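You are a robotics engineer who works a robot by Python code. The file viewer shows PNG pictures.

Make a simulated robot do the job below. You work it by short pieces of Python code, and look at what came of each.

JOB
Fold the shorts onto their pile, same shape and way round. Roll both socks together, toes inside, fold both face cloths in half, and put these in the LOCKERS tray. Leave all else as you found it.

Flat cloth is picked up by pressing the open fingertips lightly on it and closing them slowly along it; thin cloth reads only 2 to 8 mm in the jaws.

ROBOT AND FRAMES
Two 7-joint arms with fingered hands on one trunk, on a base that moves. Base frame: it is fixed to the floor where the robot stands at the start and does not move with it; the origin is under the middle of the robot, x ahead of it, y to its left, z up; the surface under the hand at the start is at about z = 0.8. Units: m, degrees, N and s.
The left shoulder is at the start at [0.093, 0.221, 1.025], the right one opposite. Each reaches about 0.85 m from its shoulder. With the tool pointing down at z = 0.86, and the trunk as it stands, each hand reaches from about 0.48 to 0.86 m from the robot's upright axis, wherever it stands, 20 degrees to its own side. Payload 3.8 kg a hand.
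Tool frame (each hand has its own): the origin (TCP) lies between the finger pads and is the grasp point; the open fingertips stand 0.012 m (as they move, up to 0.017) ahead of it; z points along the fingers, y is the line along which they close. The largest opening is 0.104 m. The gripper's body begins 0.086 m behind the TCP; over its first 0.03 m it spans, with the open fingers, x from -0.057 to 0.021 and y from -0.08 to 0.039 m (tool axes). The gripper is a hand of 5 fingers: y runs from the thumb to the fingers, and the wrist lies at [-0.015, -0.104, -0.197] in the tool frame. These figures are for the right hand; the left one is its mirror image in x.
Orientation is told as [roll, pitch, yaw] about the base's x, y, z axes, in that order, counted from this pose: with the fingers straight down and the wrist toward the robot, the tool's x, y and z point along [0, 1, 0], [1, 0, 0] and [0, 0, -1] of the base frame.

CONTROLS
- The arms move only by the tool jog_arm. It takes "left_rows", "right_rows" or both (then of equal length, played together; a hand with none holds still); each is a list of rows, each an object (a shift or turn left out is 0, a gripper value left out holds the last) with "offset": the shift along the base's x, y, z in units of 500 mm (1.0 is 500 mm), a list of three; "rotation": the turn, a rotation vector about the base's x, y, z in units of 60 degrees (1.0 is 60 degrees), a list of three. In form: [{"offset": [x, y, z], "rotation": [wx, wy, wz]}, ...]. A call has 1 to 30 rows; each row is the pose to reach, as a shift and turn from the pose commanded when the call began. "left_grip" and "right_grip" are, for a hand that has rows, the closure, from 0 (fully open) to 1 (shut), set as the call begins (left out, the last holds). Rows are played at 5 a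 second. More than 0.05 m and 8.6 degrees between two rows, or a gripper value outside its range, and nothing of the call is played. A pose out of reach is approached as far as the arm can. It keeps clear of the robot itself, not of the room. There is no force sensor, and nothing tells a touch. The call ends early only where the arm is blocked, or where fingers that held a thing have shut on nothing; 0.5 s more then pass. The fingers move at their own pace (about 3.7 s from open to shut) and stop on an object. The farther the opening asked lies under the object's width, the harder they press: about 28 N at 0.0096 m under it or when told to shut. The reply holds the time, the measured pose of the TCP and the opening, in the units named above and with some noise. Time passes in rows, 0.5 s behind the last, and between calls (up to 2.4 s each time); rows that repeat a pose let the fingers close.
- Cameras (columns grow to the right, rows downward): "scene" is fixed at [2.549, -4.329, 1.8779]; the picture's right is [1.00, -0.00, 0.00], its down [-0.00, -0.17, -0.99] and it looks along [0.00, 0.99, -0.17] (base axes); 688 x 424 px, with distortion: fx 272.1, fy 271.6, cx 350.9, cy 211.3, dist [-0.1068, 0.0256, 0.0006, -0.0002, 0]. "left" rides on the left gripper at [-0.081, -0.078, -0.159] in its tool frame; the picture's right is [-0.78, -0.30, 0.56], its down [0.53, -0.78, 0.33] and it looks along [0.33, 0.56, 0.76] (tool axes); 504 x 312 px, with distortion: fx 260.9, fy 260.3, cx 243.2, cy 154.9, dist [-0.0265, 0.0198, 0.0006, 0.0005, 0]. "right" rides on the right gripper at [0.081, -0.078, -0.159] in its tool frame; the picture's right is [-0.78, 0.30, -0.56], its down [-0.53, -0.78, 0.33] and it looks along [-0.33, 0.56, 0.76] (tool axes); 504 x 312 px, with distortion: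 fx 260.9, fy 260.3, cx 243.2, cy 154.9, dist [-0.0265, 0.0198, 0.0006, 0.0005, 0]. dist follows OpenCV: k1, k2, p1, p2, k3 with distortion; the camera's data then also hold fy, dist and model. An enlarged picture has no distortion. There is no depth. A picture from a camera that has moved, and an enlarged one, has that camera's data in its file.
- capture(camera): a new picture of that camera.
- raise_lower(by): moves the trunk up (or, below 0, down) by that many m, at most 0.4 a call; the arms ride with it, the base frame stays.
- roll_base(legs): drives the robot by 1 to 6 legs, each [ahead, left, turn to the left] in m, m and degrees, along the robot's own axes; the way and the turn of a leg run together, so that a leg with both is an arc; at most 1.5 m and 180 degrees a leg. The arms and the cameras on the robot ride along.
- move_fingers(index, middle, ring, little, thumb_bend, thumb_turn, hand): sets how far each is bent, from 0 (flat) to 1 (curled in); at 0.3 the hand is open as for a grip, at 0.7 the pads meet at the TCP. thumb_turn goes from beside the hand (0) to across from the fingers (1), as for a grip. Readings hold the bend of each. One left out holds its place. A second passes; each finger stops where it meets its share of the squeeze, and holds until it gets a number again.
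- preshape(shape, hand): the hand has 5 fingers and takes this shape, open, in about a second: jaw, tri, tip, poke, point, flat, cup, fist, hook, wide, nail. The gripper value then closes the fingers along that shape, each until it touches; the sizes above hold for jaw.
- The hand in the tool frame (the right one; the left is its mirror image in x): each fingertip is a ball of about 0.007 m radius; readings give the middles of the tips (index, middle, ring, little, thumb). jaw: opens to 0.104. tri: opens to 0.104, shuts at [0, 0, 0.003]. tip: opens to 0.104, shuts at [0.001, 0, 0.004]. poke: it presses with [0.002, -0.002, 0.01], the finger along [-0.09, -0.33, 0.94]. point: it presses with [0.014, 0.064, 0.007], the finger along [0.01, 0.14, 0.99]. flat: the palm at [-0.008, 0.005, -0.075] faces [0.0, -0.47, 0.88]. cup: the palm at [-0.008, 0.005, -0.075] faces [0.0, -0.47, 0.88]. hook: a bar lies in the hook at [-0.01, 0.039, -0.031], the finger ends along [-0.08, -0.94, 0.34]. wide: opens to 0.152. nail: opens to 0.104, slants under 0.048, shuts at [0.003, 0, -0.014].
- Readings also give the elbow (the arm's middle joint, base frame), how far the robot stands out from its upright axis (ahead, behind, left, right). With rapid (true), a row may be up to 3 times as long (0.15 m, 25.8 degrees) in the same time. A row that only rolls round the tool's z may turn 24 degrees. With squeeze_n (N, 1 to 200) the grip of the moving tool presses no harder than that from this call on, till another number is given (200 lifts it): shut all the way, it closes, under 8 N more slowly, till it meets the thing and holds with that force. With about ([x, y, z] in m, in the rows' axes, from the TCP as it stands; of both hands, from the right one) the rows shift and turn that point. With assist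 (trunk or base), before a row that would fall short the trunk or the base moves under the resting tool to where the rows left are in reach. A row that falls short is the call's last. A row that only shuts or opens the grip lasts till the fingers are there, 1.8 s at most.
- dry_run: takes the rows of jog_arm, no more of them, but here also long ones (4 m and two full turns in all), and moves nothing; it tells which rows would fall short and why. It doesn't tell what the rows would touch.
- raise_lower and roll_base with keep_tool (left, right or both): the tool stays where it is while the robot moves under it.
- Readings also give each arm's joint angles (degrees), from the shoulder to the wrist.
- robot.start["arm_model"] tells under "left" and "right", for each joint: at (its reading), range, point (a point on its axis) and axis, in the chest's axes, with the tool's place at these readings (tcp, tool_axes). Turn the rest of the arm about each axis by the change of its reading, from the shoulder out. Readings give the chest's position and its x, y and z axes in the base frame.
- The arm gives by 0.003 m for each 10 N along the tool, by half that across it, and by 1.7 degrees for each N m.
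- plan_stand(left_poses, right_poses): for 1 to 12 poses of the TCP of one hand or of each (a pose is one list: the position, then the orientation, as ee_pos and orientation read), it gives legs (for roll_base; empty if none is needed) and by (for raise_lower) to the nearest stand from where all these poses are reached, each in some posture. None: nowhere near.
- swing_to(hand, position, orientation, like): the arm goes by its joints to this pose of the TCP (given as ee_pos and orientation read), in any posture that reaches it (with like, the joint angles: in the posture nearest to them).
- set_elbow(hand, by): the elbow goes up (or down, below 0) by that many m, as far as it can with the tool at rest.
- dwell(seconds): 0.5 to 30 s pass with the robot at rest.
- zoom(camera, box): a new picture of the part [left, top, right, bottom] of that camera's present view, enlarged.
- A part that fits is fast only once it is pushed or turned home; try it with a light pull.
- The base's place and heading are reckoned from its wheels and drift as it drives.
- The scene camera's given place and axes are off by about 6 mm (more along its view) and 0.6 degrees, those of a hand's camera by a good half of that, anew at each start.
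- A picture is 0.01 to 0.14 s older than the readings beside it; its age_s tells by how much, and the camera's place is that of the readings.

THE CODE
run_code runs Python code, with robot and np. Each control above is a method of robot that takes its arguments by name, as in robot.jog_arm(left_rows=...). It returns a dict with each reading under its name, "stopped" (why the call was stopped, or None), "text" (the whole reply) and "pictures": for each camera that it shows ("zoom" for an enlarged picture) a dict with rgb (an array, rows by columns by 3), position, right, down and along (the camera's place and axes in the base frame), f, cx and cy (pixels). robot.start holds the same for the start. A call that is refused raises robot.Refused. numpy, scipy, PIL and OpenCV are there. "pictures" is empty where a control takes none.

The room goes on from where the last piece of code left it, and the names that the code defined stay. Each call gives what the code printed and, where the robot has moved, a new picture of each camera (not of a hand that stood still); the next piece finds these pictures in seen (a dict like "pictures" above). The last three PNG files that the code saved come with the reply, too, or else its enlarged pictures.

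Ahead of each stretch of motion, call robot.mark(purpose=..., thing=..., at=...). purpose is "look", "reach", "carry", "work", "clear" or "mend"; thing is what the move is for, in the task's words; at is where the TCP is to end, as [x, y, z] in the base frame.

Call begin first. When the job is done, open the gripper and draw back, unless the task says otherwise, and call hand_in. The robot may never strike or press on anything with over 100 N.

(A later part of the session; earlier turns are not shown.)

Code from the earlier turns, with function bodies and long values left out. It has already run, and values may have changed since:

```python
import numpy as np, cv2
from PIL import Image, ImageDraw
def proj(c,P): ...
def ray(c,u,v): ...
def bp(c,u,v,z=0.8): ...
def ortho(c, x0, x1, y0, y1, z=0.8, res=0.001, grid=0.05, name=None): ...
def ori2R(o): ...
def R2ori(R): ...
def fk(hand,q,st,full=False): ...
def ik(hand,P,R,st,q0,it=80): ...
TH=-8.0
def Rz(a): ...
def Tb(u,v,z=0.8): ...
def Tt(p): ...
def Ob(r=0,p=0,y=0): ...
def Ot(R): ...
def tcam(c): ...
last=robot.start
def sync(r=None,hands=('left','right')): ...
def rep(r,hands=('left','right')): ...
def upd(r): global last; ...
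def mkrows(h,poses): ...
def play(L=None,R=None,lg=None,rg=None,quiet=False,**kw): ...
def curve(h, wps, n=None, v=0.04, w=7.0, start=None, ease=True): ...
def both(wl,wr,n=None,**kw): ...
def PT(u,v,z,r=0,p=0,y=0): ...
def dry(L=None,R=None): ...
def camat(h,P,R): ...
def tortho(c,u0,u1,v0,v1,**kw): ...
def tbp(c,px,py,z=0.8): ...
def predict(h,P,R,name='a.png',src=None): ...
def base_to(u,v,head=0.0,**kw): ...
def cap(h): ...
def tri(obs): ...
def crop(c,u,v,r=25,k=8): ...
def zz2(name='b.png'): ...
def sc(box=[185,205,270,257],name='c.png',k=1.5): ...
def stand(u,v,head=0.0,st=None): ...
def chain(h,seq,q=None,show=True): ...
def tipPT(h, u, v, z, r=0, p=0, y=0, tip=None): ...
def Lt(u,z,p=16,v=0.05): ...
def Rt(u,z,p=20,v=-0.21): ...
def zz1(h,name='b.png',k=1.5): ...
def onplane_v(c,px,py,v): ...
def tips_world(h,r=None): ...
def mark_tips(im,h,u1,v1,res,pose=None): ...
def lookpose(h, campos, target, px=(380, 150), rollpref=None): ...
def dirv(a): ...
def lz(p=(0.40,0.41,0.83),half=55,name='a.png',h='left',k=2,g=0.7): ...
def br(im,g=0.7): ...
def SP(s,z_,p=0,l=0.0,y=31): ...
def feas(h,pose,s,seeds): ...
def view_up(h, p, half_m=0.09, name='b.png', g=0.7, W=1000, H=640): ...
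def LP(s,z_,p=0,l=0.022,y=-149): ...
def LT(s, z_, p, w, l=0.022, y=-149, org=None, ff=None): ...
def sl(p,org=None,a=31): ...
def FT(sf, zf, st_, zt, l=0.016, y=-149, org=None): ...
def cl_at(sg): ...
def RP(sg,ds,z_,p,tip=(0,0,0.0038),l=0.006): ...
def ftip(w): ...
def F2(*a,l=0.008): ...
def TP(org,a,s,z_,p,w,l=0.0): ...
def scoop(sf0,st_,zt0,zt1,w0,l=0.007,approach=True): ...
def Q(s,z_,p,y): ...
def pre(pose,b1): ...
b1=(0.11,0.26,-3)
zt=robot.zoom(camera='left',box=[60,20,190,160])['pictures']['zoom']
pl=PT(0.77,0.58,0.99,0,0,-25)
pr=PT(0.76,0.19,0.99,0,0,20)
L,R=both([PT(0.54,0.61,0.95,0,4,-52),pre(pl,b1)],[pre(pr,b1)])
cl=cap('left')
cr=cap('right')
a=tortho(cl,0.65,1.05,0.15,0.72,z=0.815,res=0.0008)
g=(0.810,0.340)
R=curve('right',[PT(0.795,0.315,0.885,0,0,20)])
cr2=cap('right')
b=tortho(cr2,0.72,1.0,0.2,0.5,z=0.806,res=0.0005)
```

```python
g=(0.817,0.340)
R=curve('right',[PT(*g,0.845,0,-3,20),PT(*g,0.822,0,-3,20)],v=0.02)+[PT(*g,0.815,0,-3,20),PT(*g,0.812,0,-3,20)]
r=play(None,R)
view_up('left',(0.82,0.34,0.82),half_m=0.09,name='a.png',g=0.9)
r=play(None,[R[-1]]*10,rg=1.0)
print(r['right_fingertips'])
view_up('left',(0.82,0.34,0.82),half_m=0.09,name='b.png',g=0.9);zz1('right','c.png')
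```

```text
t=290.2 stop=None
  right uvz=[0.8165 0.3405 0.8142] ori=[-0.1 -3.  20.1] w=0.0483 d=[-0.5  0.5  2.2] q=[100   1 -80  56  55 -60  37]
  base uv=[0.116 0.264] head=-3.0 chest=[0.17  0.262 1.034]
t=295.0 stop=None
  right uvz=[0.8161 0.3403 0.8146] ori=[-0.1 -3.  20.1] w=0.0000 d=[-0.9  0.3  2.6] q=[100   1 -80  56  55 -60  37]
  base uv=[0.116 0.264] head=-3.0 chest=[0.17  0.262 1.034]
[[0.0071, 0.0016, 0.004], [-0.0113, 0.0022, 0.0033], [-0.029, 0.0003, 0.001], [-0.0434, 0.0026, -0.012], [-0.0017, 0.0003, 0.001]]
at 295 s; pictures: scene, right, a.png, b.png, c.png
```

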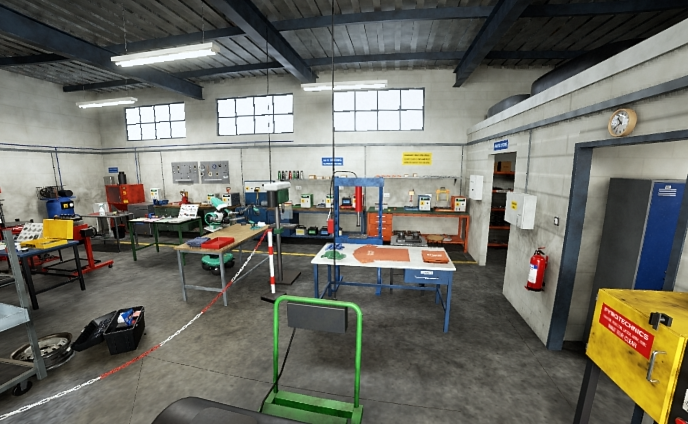

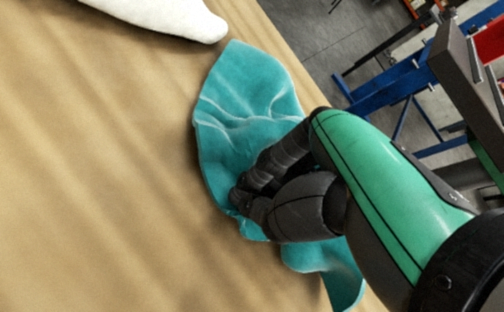

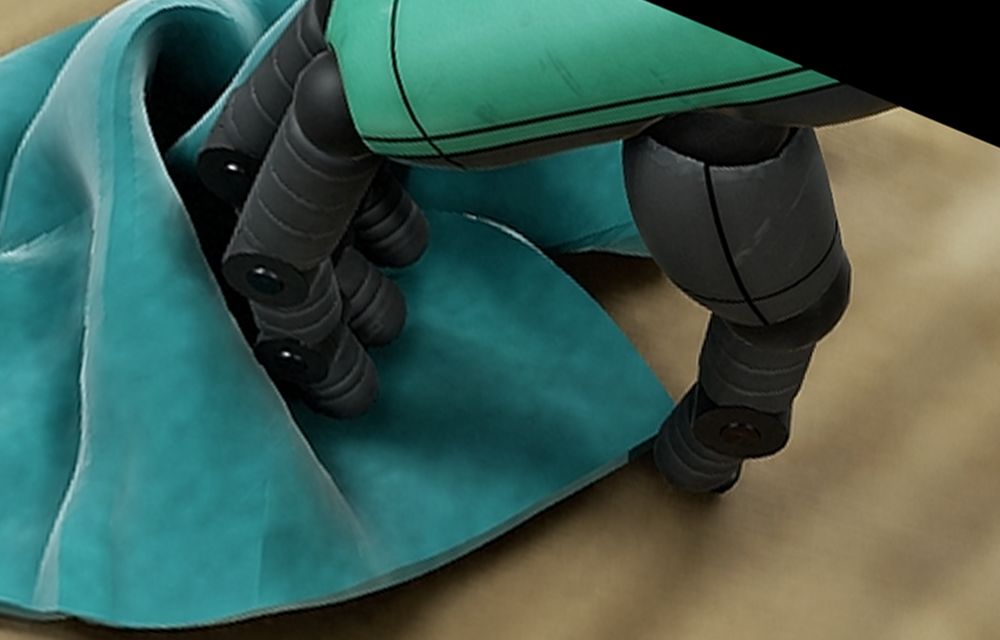

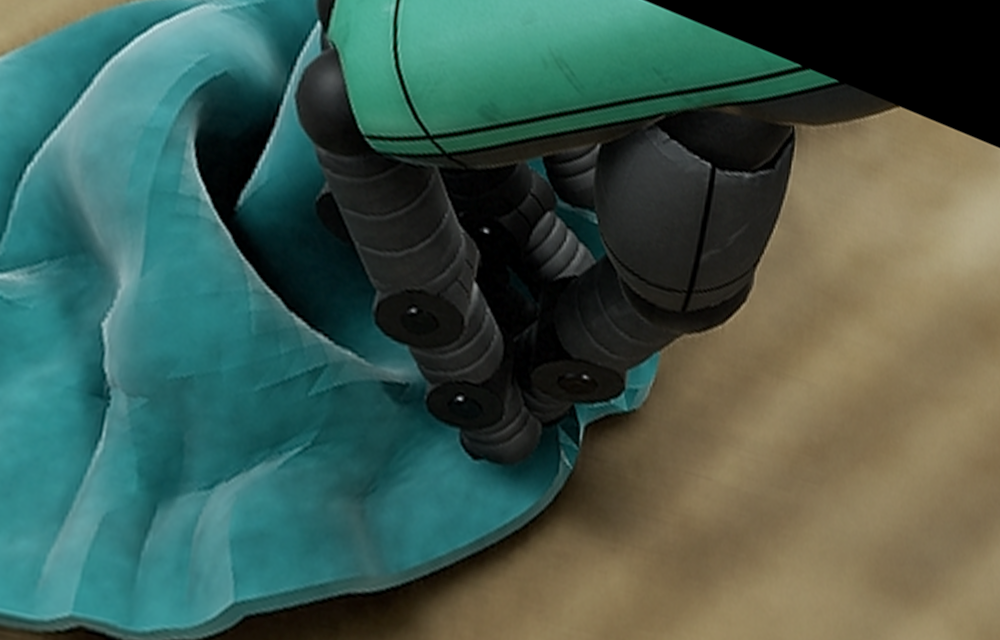

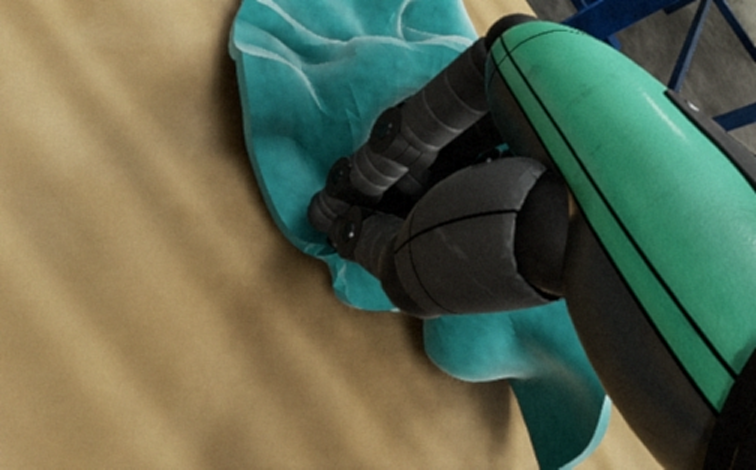

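```python
import inspect
rep(last)
print(last['right_fingertips'])
cl=cap('left');cr=cap('right')
im=tortho(cl,0.65,1.05,0.15,0.72,z=0.805,res=0.0006,name='a.png')
c=view_up('right',(0.82,0.34,0.805),0.10,'b.png')
c=view_up('left',(0.85,0.34,0.805),0.16,'c.png')
```

```text
t=295.0 stop=None
  left uvz=[0.7729 0.5819 0.99  ] ori=[  0.    0.  -24.9] w=0.0517 d=[-0.9  0.4  0.8] q=[ 96  56 -44  78  78 -87  -5]
  right uvz=[0.8161 0.3403 0.8146] ori=[-0.1 -3.  20.1] w=0.0000 d=[-0.9  0.3  2.6] q=[100   1 -80  56  55 -60  37]
  base uv=[0.116 0.264] head=-3.0 chest=[0.17  0.262 1.034]
[[0.0071, 0.0016, 0.004], [-0.0113, 0.0022, 0.0033], [-0.029, 0.0003, 0.001], [-0.0434, 0.0026, -0.012], [-0.0017, 0.0003, 0.001]]
at 295 s; pictures: a.png, b.png, c.png
```

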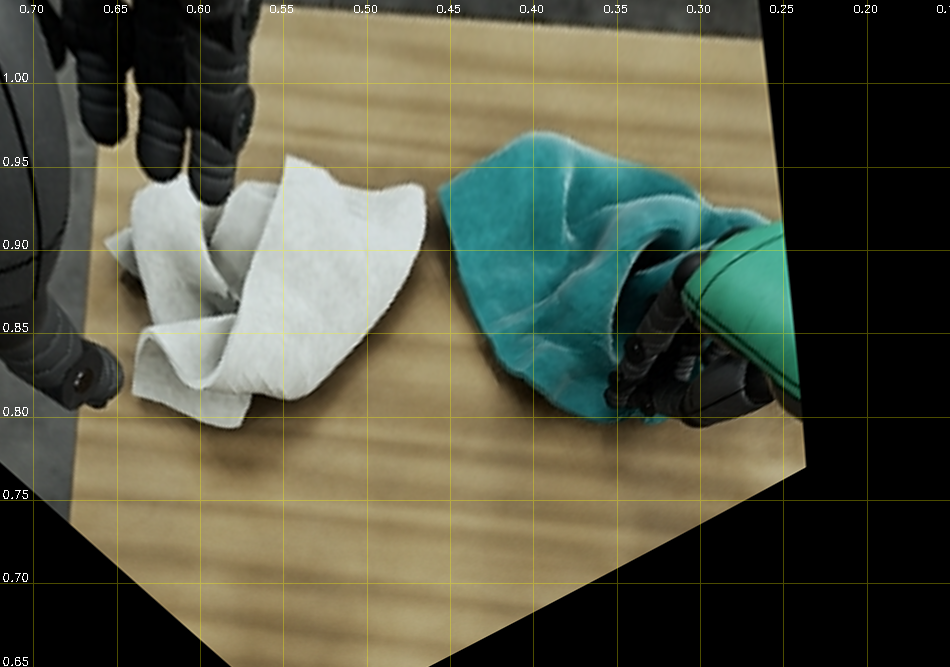

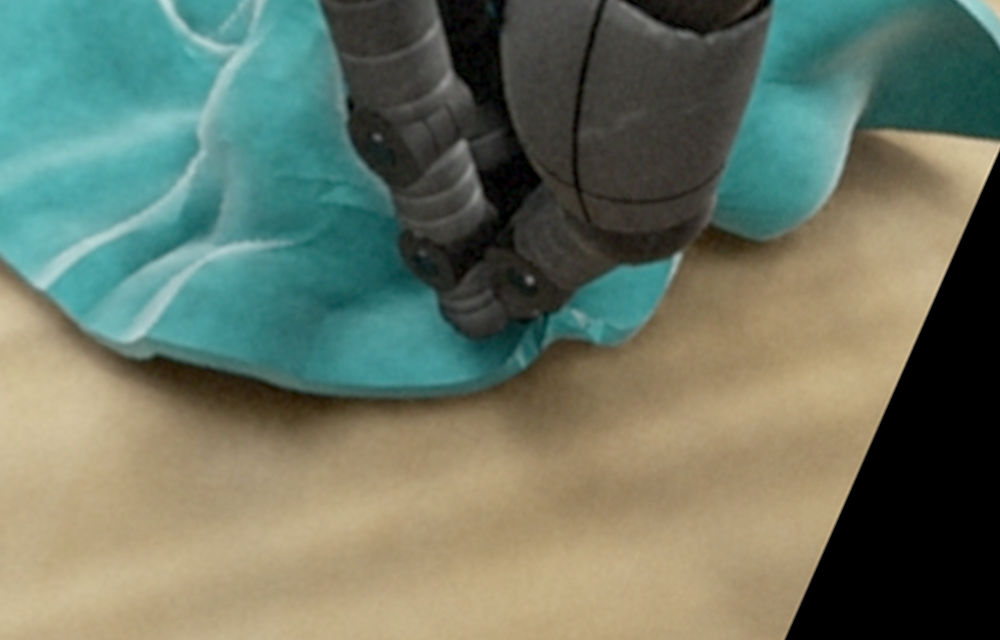

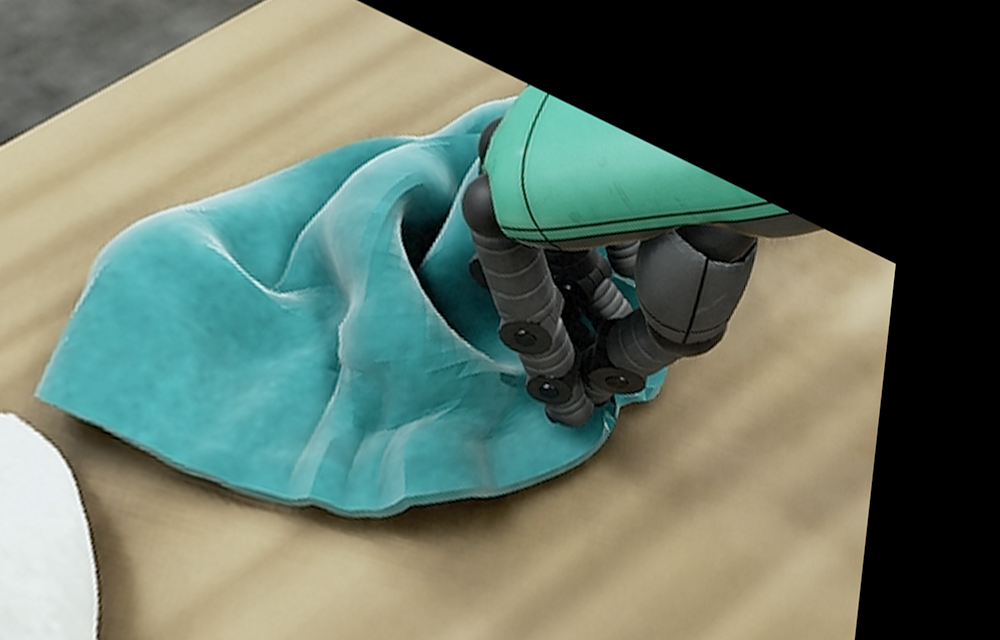

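```python
robot.mark(purpose='work',thing='teal face cloth',at=Tb(0.815,0.338,0.84).tolist())
R=curve('right',[PT(0.815,0.338,0.84,0,-3,20)],n=4)
play(R=R)
print(last['right_fingertips'])
c=view_up('right',(0.82,0.34,0.815),0.10,'b.png')
c=view_up('left',(0.85,0.34,0.805),0.16,'c.png')
```

```text
t=296.3 stop=None
  right uvz=[0.8145 0.3382 0.8402] ori=[-0.  -2.9 20. ] w=0.0000 d=[-0.5  0.2  0.2] q=[102   1 -80  58  58 -63  36]
  base uv=[0.116 0.264] head=-3.0 chest=[0.17  0.262 1.035]
[[0.0086, 0.0016, 0.0043], [-0.0113, 0.0022, 0.0033], [-0.0285, 0.0032, 0.0014], [-0.0432, 0.005, -0.0119], [-0.0004, 0.0001, 0.0014]]
at 296 s; pictures: scene, right, b.png, c.png
```

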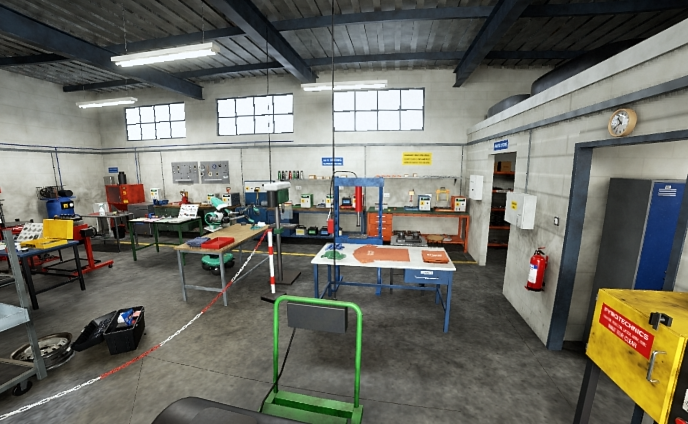

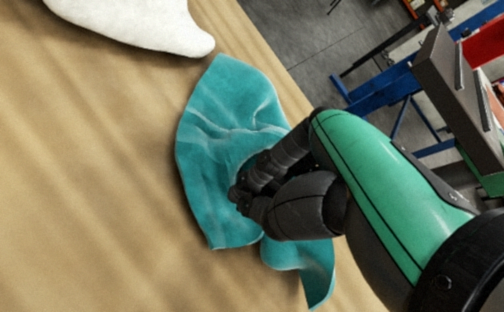

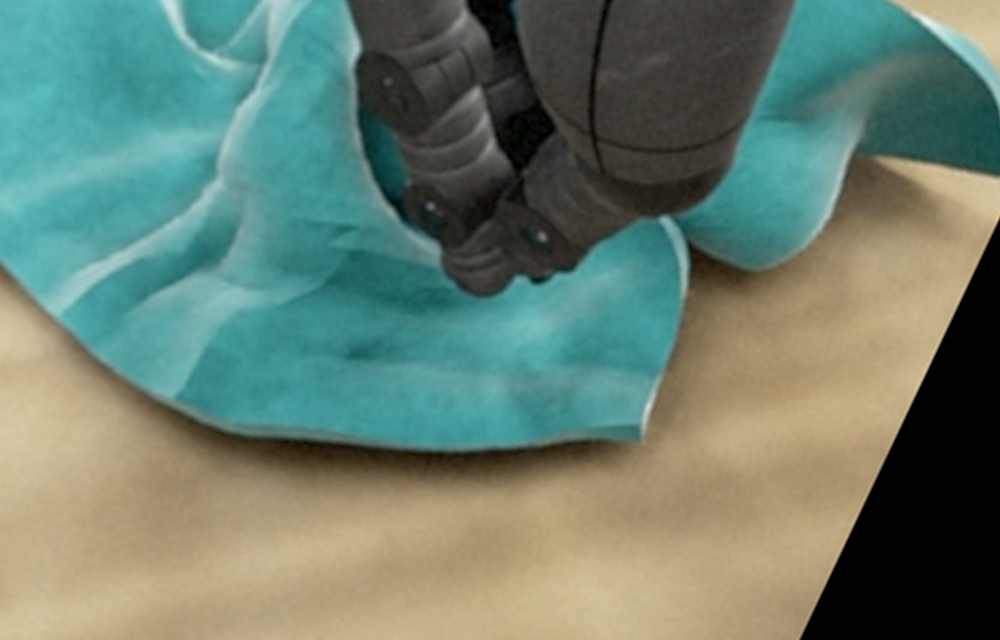

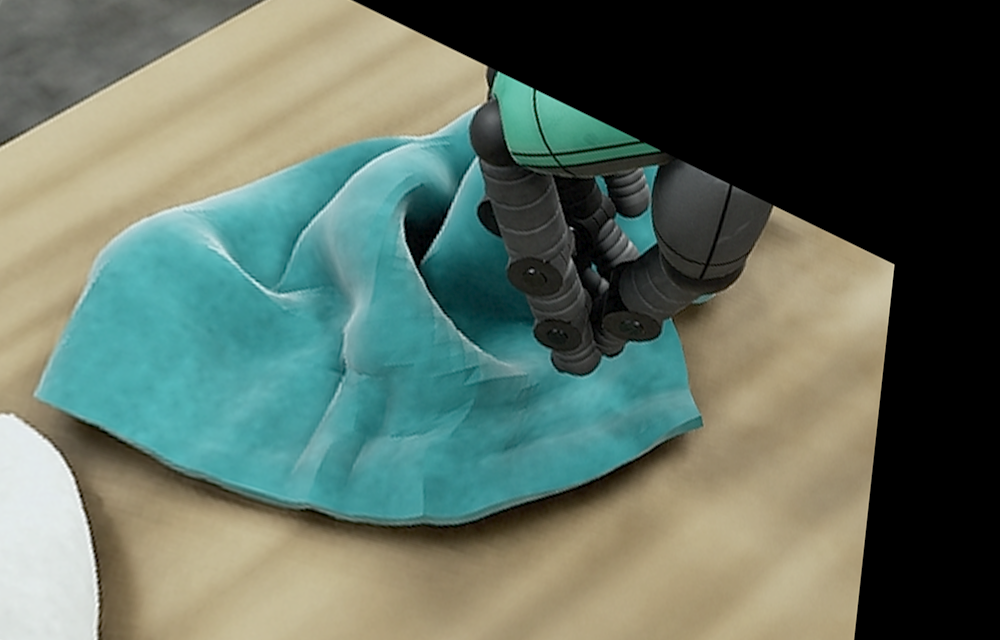

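```python
cR=view_up('right',(0.84,0.32,0.815),0.17,'b.png')
cL=view_up('left',(0.85,0.34,0.805),0.16,'c.png')
cr=cap('right');cl=cap('left')
print(Tt(cr['position']),Tt(cl['position']))
im=tortho(cr,0.70,1.02,0.15,0.55,z=0.805,res=0.0005,name='a.png')
```

```text
[0.70612957 0.38471829 0.9956    ] [0.66671953 0.54226673 1.1485    ]
at 296 s; pictures: b.png, c.png, a.png
```

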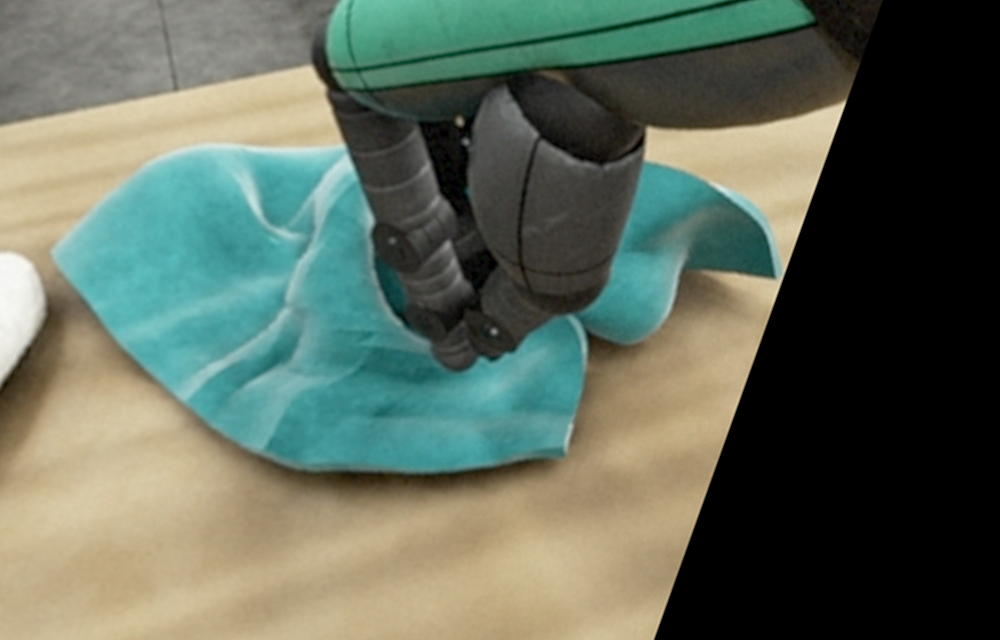

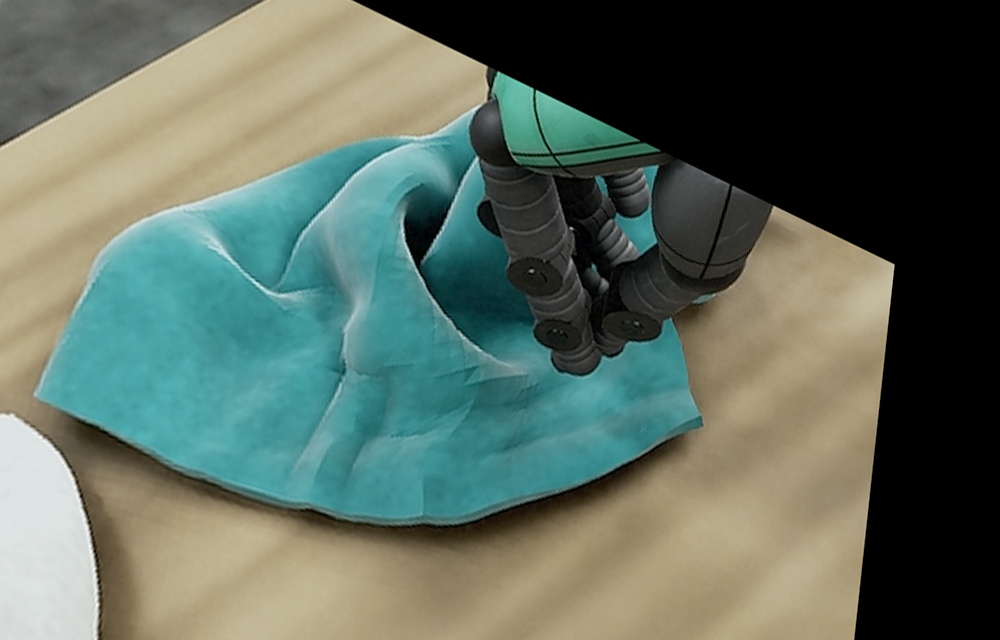

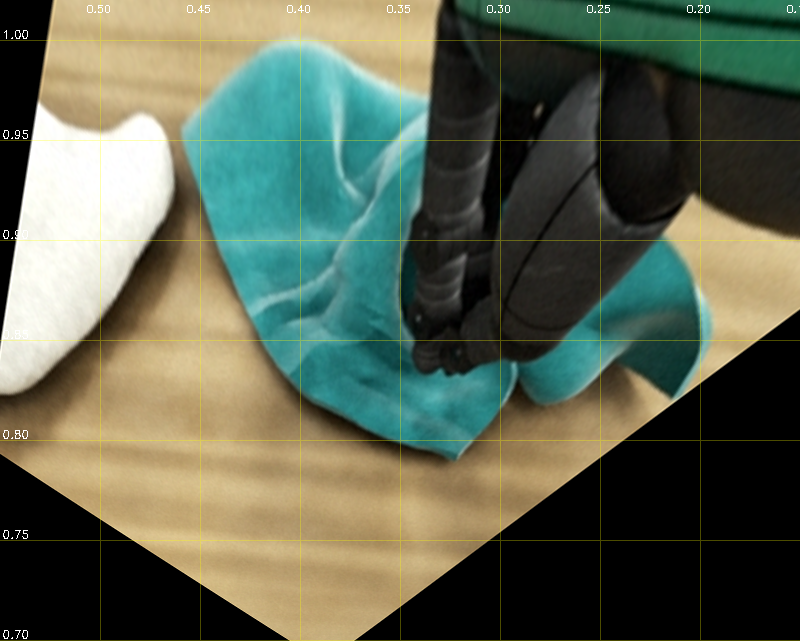

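```python
print(last['left_width'],last['left_fingertips'])
try: print(FT, TP)
except Exception as e: print(e)
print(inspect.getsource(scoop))
print(tri([(cR,566,455),(cL,702,425)]), tri([(cR,53,255),(cL,37,397)]))
print(tbp(cR,566,455,0.805),tbp(cL,702,425,0.805))
z=sc([225,210,270,240],'c.png',1.5)
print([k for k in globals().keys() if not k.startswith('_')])
```

```text
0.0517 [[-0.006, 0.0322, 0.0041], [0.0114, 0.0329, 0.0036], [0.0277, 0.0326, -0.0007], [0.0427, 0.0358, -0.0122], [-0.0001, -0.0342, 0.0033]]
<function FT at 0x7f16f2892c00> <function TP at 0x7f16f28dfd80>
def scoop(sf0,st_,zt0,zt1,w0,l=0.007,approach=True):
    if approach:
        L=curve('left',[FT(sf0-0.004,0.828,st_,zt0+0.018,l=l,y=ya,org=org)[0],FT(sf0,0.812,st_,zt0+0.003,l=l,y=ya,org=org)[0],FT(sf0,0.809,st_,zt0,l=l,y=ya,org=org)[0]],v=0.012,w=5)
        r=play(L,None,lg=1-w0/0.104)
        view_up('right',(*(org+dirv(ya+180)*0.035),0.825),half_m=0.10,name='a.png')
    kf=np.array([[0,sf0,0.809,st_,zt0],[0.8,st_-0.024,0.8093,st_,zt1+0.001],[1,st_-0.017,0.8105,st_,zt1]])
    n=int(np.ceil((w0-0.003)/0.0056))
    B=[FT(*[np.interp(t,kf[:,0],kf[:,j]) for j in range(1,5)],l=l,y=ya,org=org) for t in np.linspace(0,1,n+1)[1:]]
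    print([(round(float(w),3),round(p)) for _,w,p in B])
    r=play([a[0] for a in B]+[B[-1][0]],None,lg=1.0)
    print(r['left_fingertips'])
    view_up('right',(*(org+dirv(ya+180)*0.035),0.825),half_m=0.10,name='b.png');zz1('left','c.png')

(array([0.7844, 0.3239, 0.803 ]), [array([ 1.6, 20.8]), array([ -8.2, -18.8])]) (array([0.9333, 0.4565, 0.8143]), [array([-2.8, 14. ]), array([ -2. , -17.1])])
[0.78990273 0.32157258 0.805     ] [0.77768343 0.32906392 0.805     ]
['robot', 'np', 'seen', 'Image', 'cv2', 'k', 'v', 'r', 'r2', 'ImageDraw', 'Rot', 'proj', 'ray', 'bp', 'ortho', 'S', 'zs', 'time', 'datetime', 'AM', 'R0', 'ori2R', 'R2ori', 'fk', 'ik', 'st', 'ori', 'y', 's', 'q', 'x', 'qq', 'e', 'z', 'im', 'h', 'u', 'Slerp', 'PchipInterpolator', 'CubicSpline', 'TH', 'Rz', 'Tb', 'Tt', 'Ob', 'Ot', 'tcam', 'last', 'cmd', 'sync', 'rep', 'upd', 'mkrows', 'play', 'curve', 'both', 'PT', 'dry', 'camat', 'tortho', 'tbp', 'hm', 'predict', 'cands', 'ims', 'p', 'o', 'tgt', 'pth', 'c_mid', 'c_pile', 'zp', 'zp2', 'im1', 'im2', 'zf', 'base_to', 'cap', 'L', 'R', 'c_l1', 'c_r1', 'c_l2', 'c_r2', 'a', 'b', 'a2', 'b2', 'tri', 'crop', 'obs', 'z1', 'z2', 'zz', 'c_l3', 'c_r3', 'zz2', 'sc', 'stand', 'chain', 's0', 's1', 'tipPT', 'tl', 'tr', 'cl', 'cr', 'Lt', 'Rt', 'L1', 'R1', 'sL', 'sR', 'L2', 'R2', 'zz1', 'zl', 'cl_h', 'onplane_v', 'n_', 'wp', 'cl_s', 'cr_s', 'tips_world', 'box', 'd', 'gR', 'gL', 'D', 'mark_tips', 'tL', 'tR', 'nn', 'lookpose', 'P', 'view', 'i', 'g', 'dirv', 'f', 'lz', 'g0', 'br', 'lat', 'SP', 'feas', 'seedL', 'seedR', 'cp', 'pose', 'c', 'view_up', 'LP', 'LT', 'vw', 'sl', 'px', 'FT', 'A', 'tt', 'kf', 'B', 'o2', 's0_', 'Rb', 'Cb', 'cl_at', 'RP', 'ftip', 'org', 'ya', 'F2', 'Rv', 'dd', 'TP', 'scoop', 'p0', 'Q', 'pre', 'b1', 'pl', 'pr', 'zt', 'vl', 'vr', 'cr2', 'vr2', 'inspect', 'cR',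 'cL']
at 296 s; pictures: c.png
```

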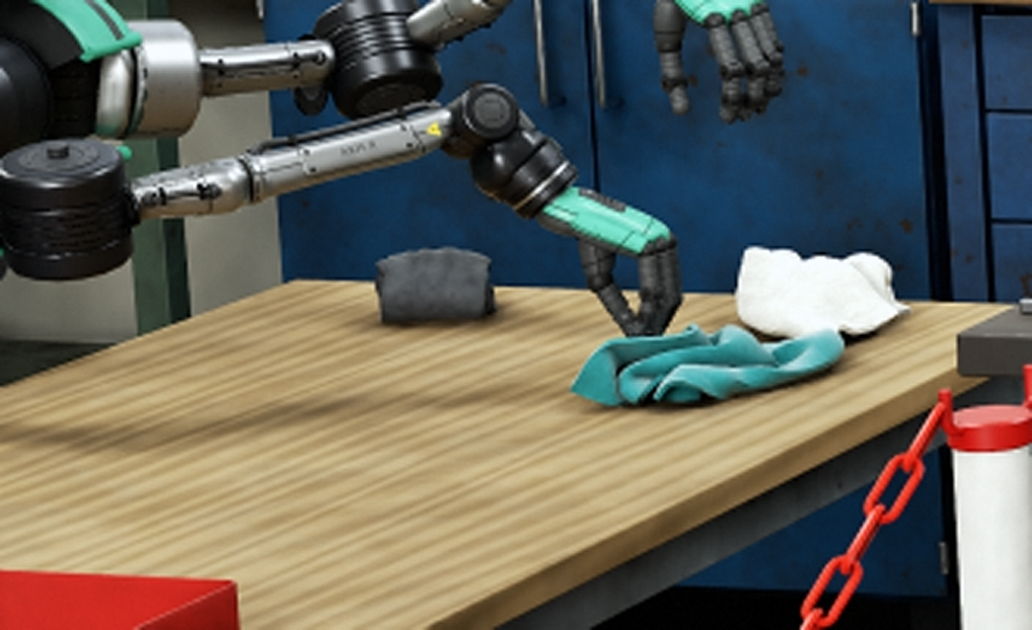

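```python
robot.mark(purpose='mend',thing='teal face cloth',at=Tb(0.832,0.330,0.8135).tolist())
R=curve('right',[PT(0.824,0.333,0.842,0,-2.5,14),PT(0.831,0.330,0.832,0,-2,9),PT(0.832,0.330,0.818,0,-2,9),PT(0.832,0.330,0.8135,0,-2,9)],n=11)
play(R=R,rg=1-0.046/0.104)
print(last['right_fingertips'])
c=view_up('right',(0.83,0.33,0.815),0.10,'b.png')
c=view_up('left',(0.84,0.34,0.805),0.12,'c.png')
```

```text
t=299.0 stop=None
  right uvz=[0.832  0.3303 0.8179] ori=[-0.2 -2.7  9.2] w=0.0475 d=[0.  0.3 4.4] q=[103  -3 -86  50  56 -62  47]
  base uv=[0.116 0.264] head=-3.1 chest=[0.169 0.262 1.035]
[[0.0058, 0.0298, 0.004], [-0.0111, 0.0302, 0.0035], [-0.0272, 0.03, 0.0], [-0.0434, 0.0313, -0.0121], [-0.0001, -0.0304, 0.0032]]
at 299 s; pictures: scene, right, b.png, c.png
```

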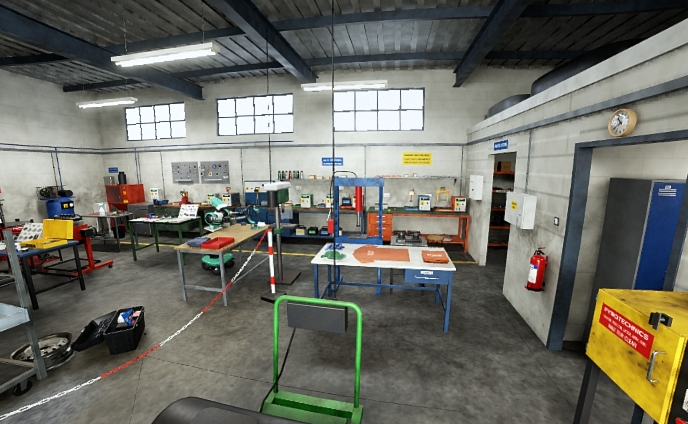

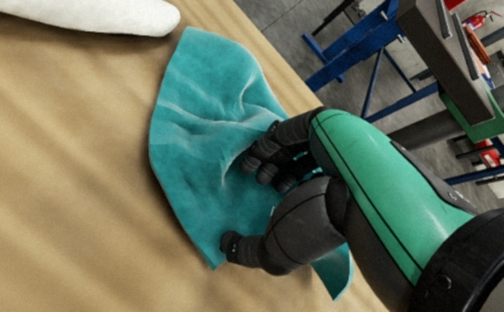

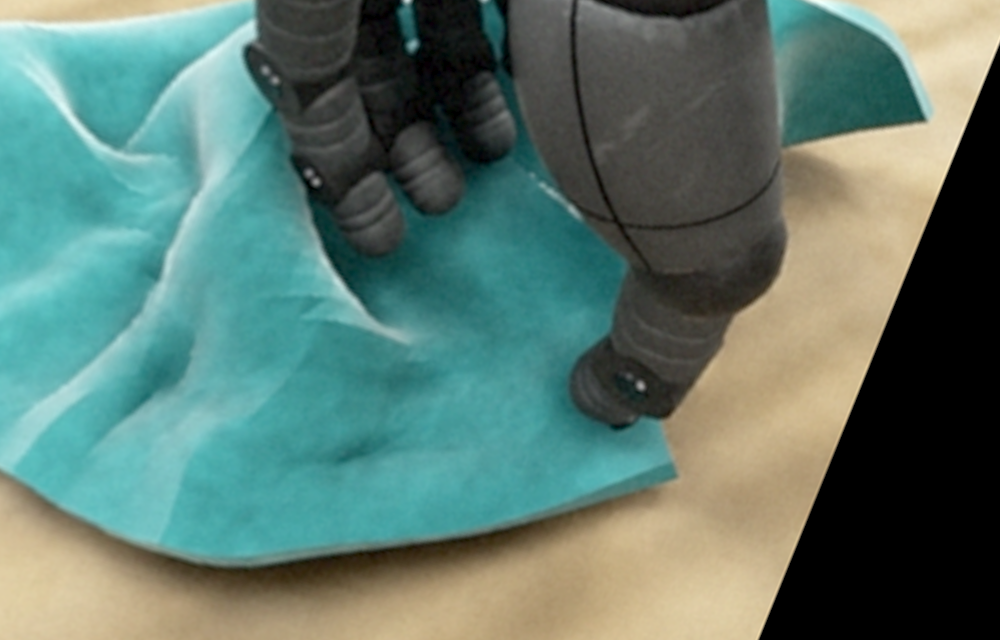

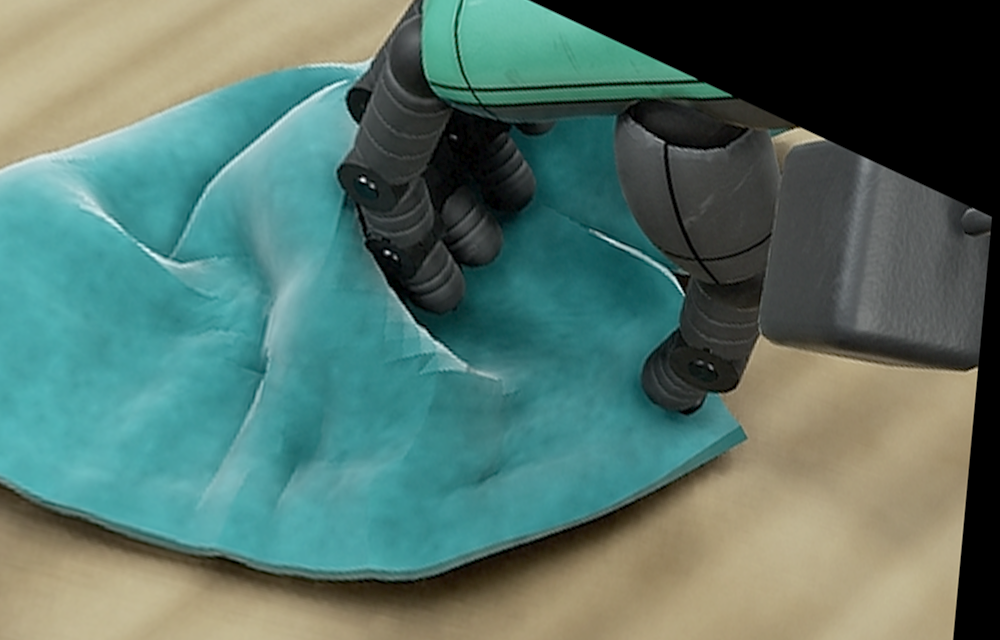

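```python
R=[PT(0.832,0.330,0.8158,0,-2.3,9)]+curve('right',[PT(0.832,0.330,0.8158,0,-3.0,9)],n=4,start=PT(0.832,0.330,0.8158,0,-2.3,9))
play(R=R,rg=1-0.022/0.104)
print(last['right_fingertips'])
c=view_up('right',(0.83,0.33,0.815),0.10,'b.png')
c=view_up('left',(0.84,0.34,0.805),0.12,'c.png')
```

```text
t=300.5 stop=None
  right uvz=[0.8315 0.3304 0.818 ] ori=[-0.3 -3.1  9.2] w=0.0152 d=[-0.5  0.4  2.2] q=[103  -3 -86  51  56 -62  48]
  base uv=[0.116 0.264] head=-3.0 chest=[0.17  0.262 1.035]
[[0.0061, 0.0121, 0.003], [-0.0107, 0.013, 0.0024], [-0.028, 0.0116, -0.0005], [-0.0435, 0.0128, -0.0117], [0.0004, -0.0061, 0.0001]]
at 301 s; pictures: scene, right, b.png, c.png
```

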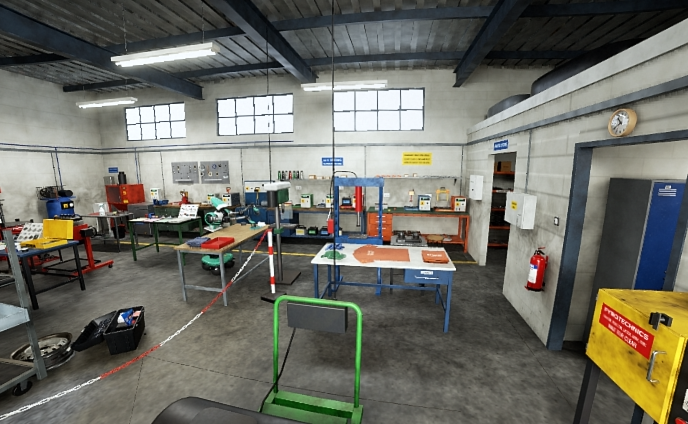

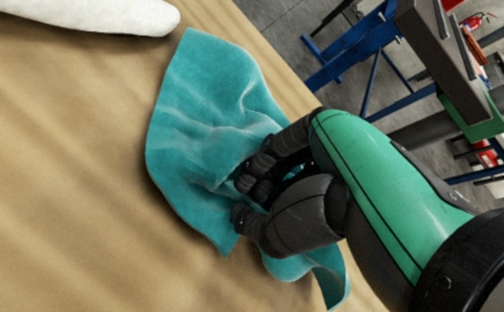

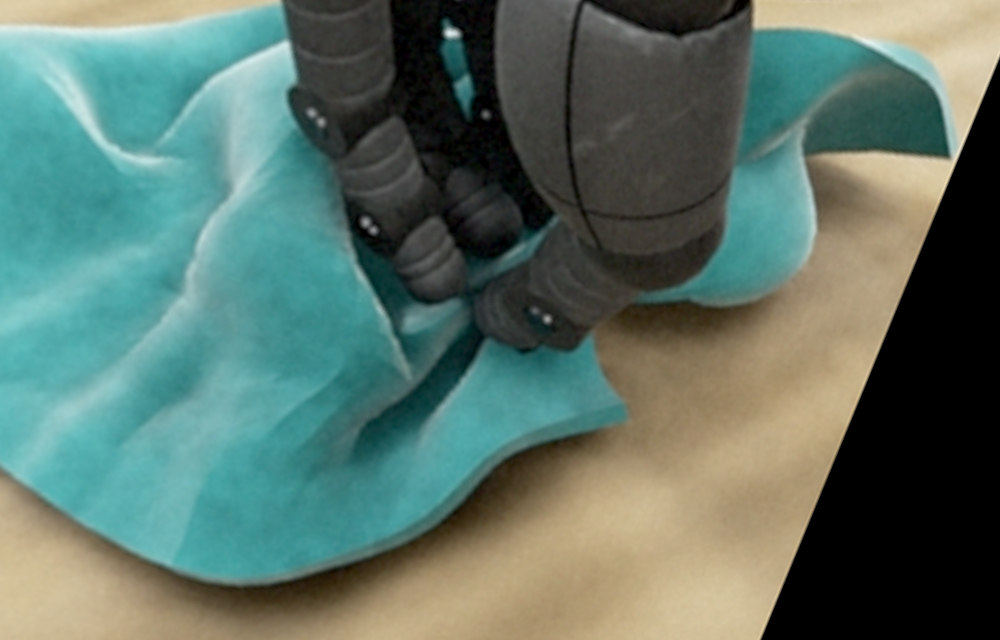

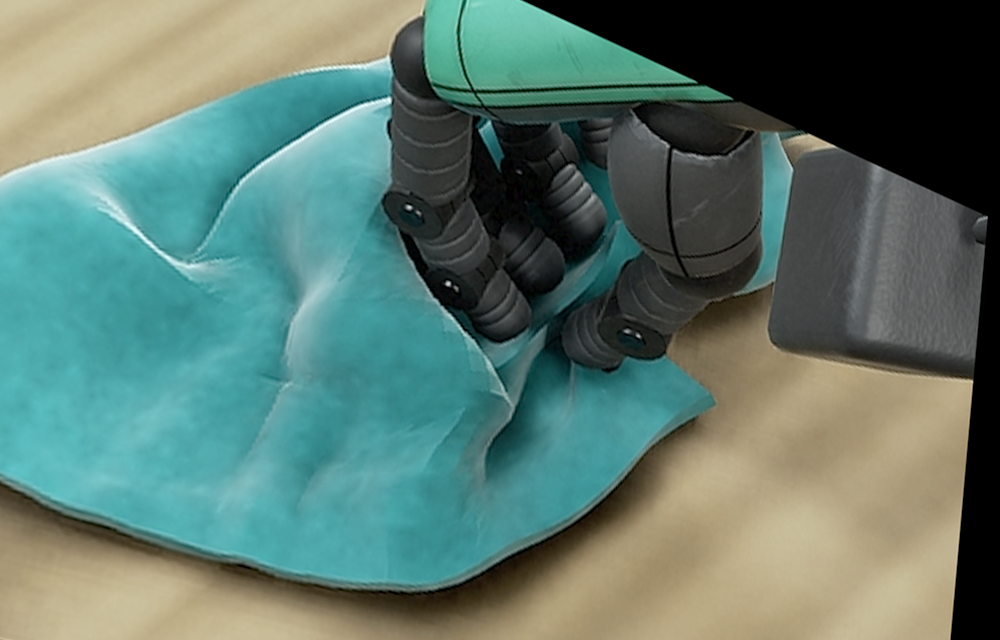

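```python
c=view_up('right',(0.835,0.33,0.815),0.05,'b.png',g=0.55)
c=view_up('left',(0.83,0.335,0.81),0.055,'c.png',g=0.55)
print(last['right_bend'])
```

```text
[0.67, 0.67, 0.66, 0.67, 0.65, 1.0]
at 301 s; pictures: b.png, c.png
```

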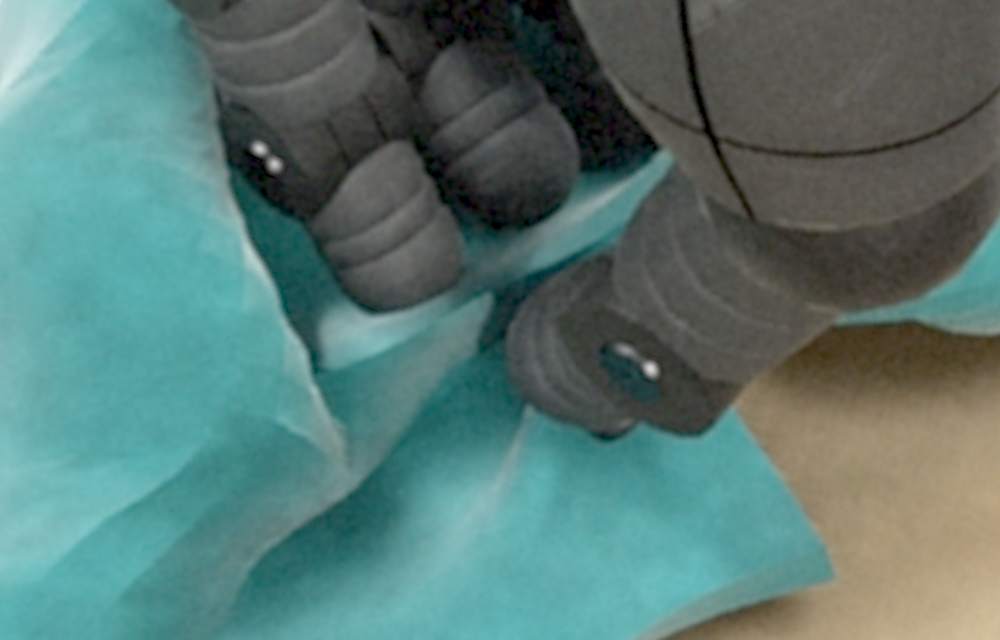

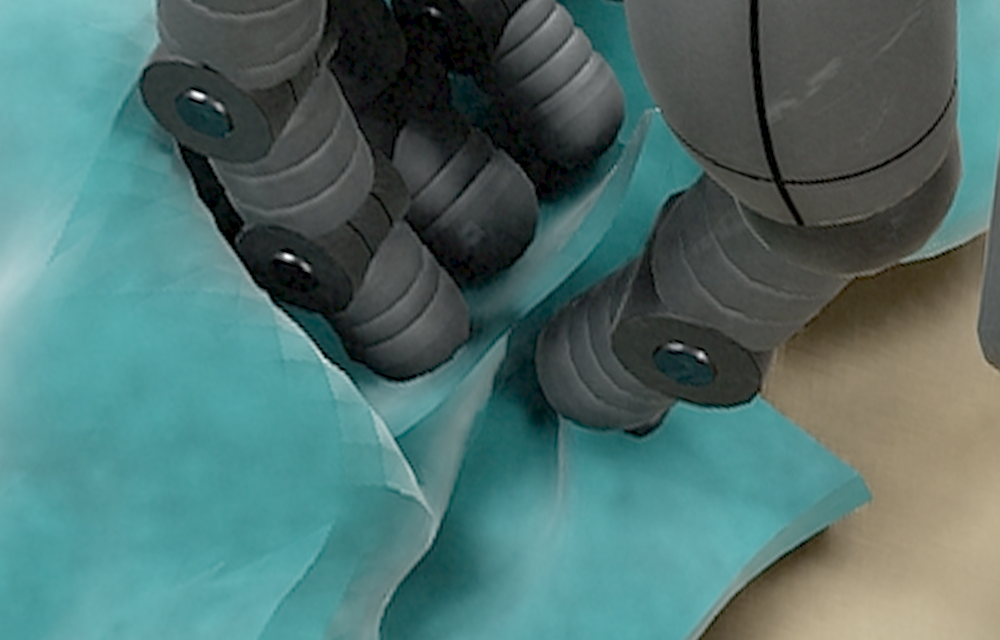

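```python
R=curve('right',[PT(0.832,0.330,0.823,0,-1,9),PT(0.833,0.330,0.824,0,3,9)],n=6)
play(R=R,rg=1-0.046/0.104)
print(last['right_fingertips'],last['right_bend'])
c=view_up('right',(0.83,0.33,0.815),0.08,'b.png')
cr=cap('right')
im=tortho(cr,0.76,0.90,0.26,0.42,z=0.806,res=0.0002,name=None)
im=np.array(im);mark_tips(im,'right',0.90,0.42,0.0002);Image.fromarray(im).save('a.png')
c=view_up('left',(0.84,0.34,0.805),0.12,'c.png')
```

```text
t=302.4 stop=None
  right uvz=[0.832  0.3308 0.8248] ori=[0.2 3.  9.1] w=0.0456 d=[-1.   0.8  0.8] q=[104  -9 -82  38  62 -65  38]
  base uv=[0.116 0.264] head=-3.0 chest=[0.17  0.262 1.035]
[[0.006, 0.0297, 0.0049], [-0.0109, 0.0298, 0.0047], [-0.028, 0.0307, -0.0002], [-0.0417, 0.0325, -0.0114], [-0.0002, -0.0315, 0.003]] [0.52, 0.52, 0.52, 0.52, 0.53, 1.0]
at 303 s; pictures: scene, right, b.png, a.png, c.png
```

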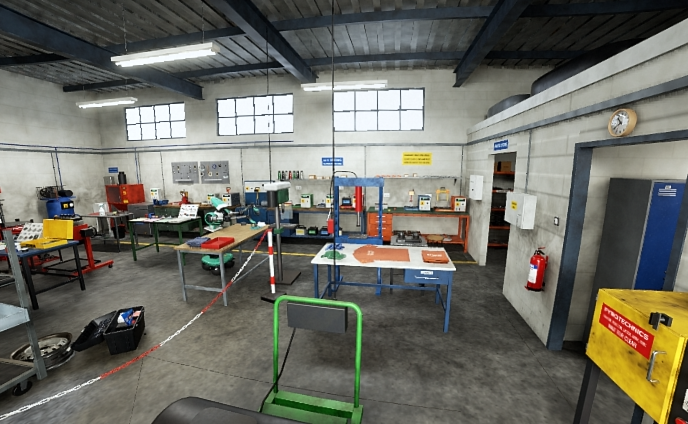

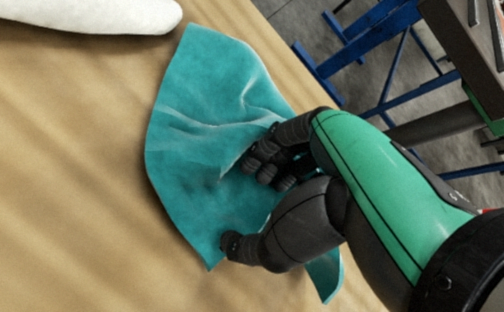

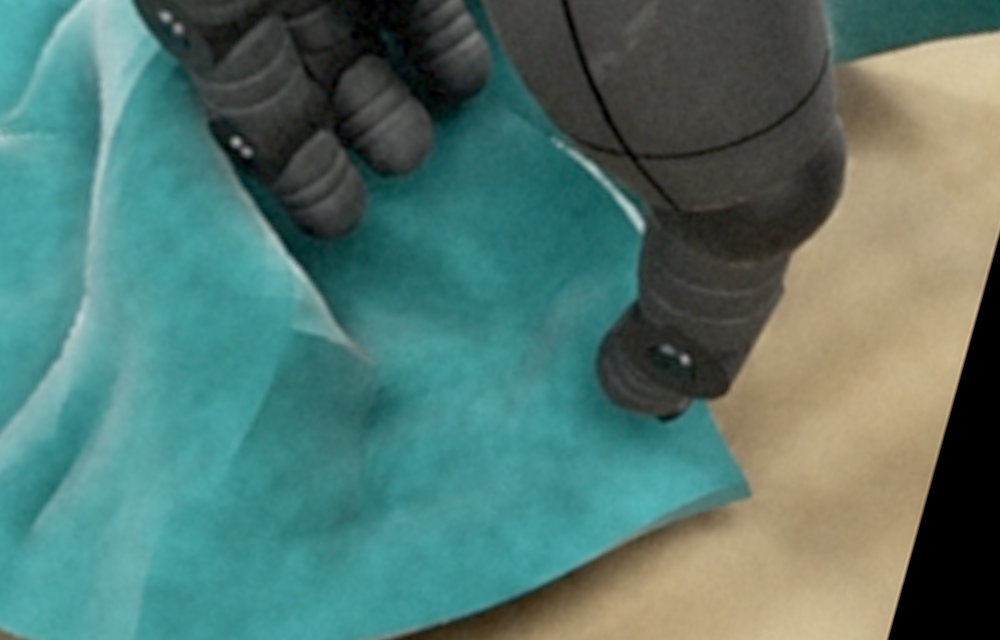

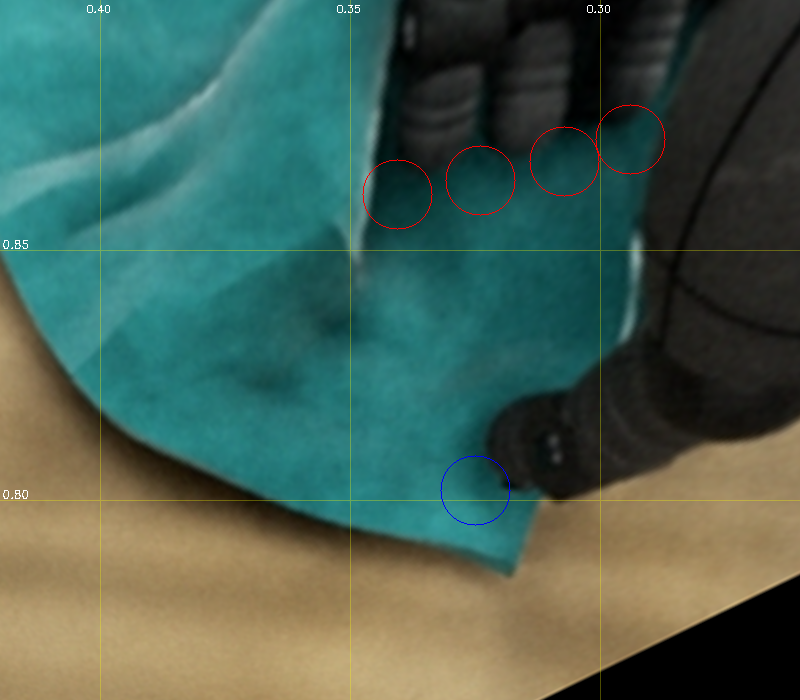

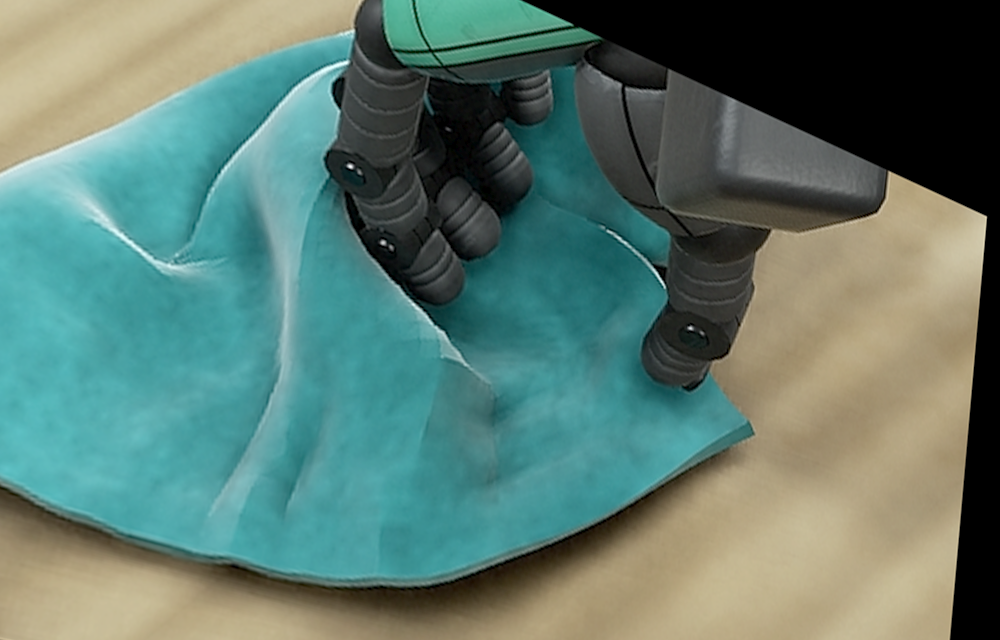

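```python
R=curve('right',[PT(0.831,0.329,0.8155,0,4,9)],n=3)
play(R=R)
print(last['right_fingertips'],last['right_bend'])
print(np.round([Tt(p) for p in tips_world('right')],4))
c=view_up('right',(0.83,0.33,0.815),0.08,'b.png',g=0.6)
c=view_up('left',(0.84,0.34,0.805),0.10,'c.png',g=0.6)
```

```text
t=303.6 stop=None
  right uvz=[0.8308 0.3295 0.8195] ori=[0.1 3.3 9.1] w=0.0460 d=[-0.2  0.5  4. ] q=[104  -9 -82  38  62 -65  38]
  base uv=[0.116 0.264] head=-3.0 chest=[0.169 0.262 1.035]
[[0.006, 0.0297, 0.0049], [-0.0114, 0.0306, 0.004], [-0.0278, 0.032, -0.0004], [-0.0417, 0.0325, -0.0114], [-0.0002, -0.0315, 0.003]] [0.52, 0.52, 0.52, 0.52, 0.53, 1.0]
[[0.8589 0.3401 0.8129]
 [0.8626 0.3231 0.8137]
 [0.8668 0.3071 0.818 ]
 [0.8701 0.2936 0.8289]
 [0.7996 0.3243 0.8183]]
at 304 s; pictures: scene, right, b.png, c.png
```

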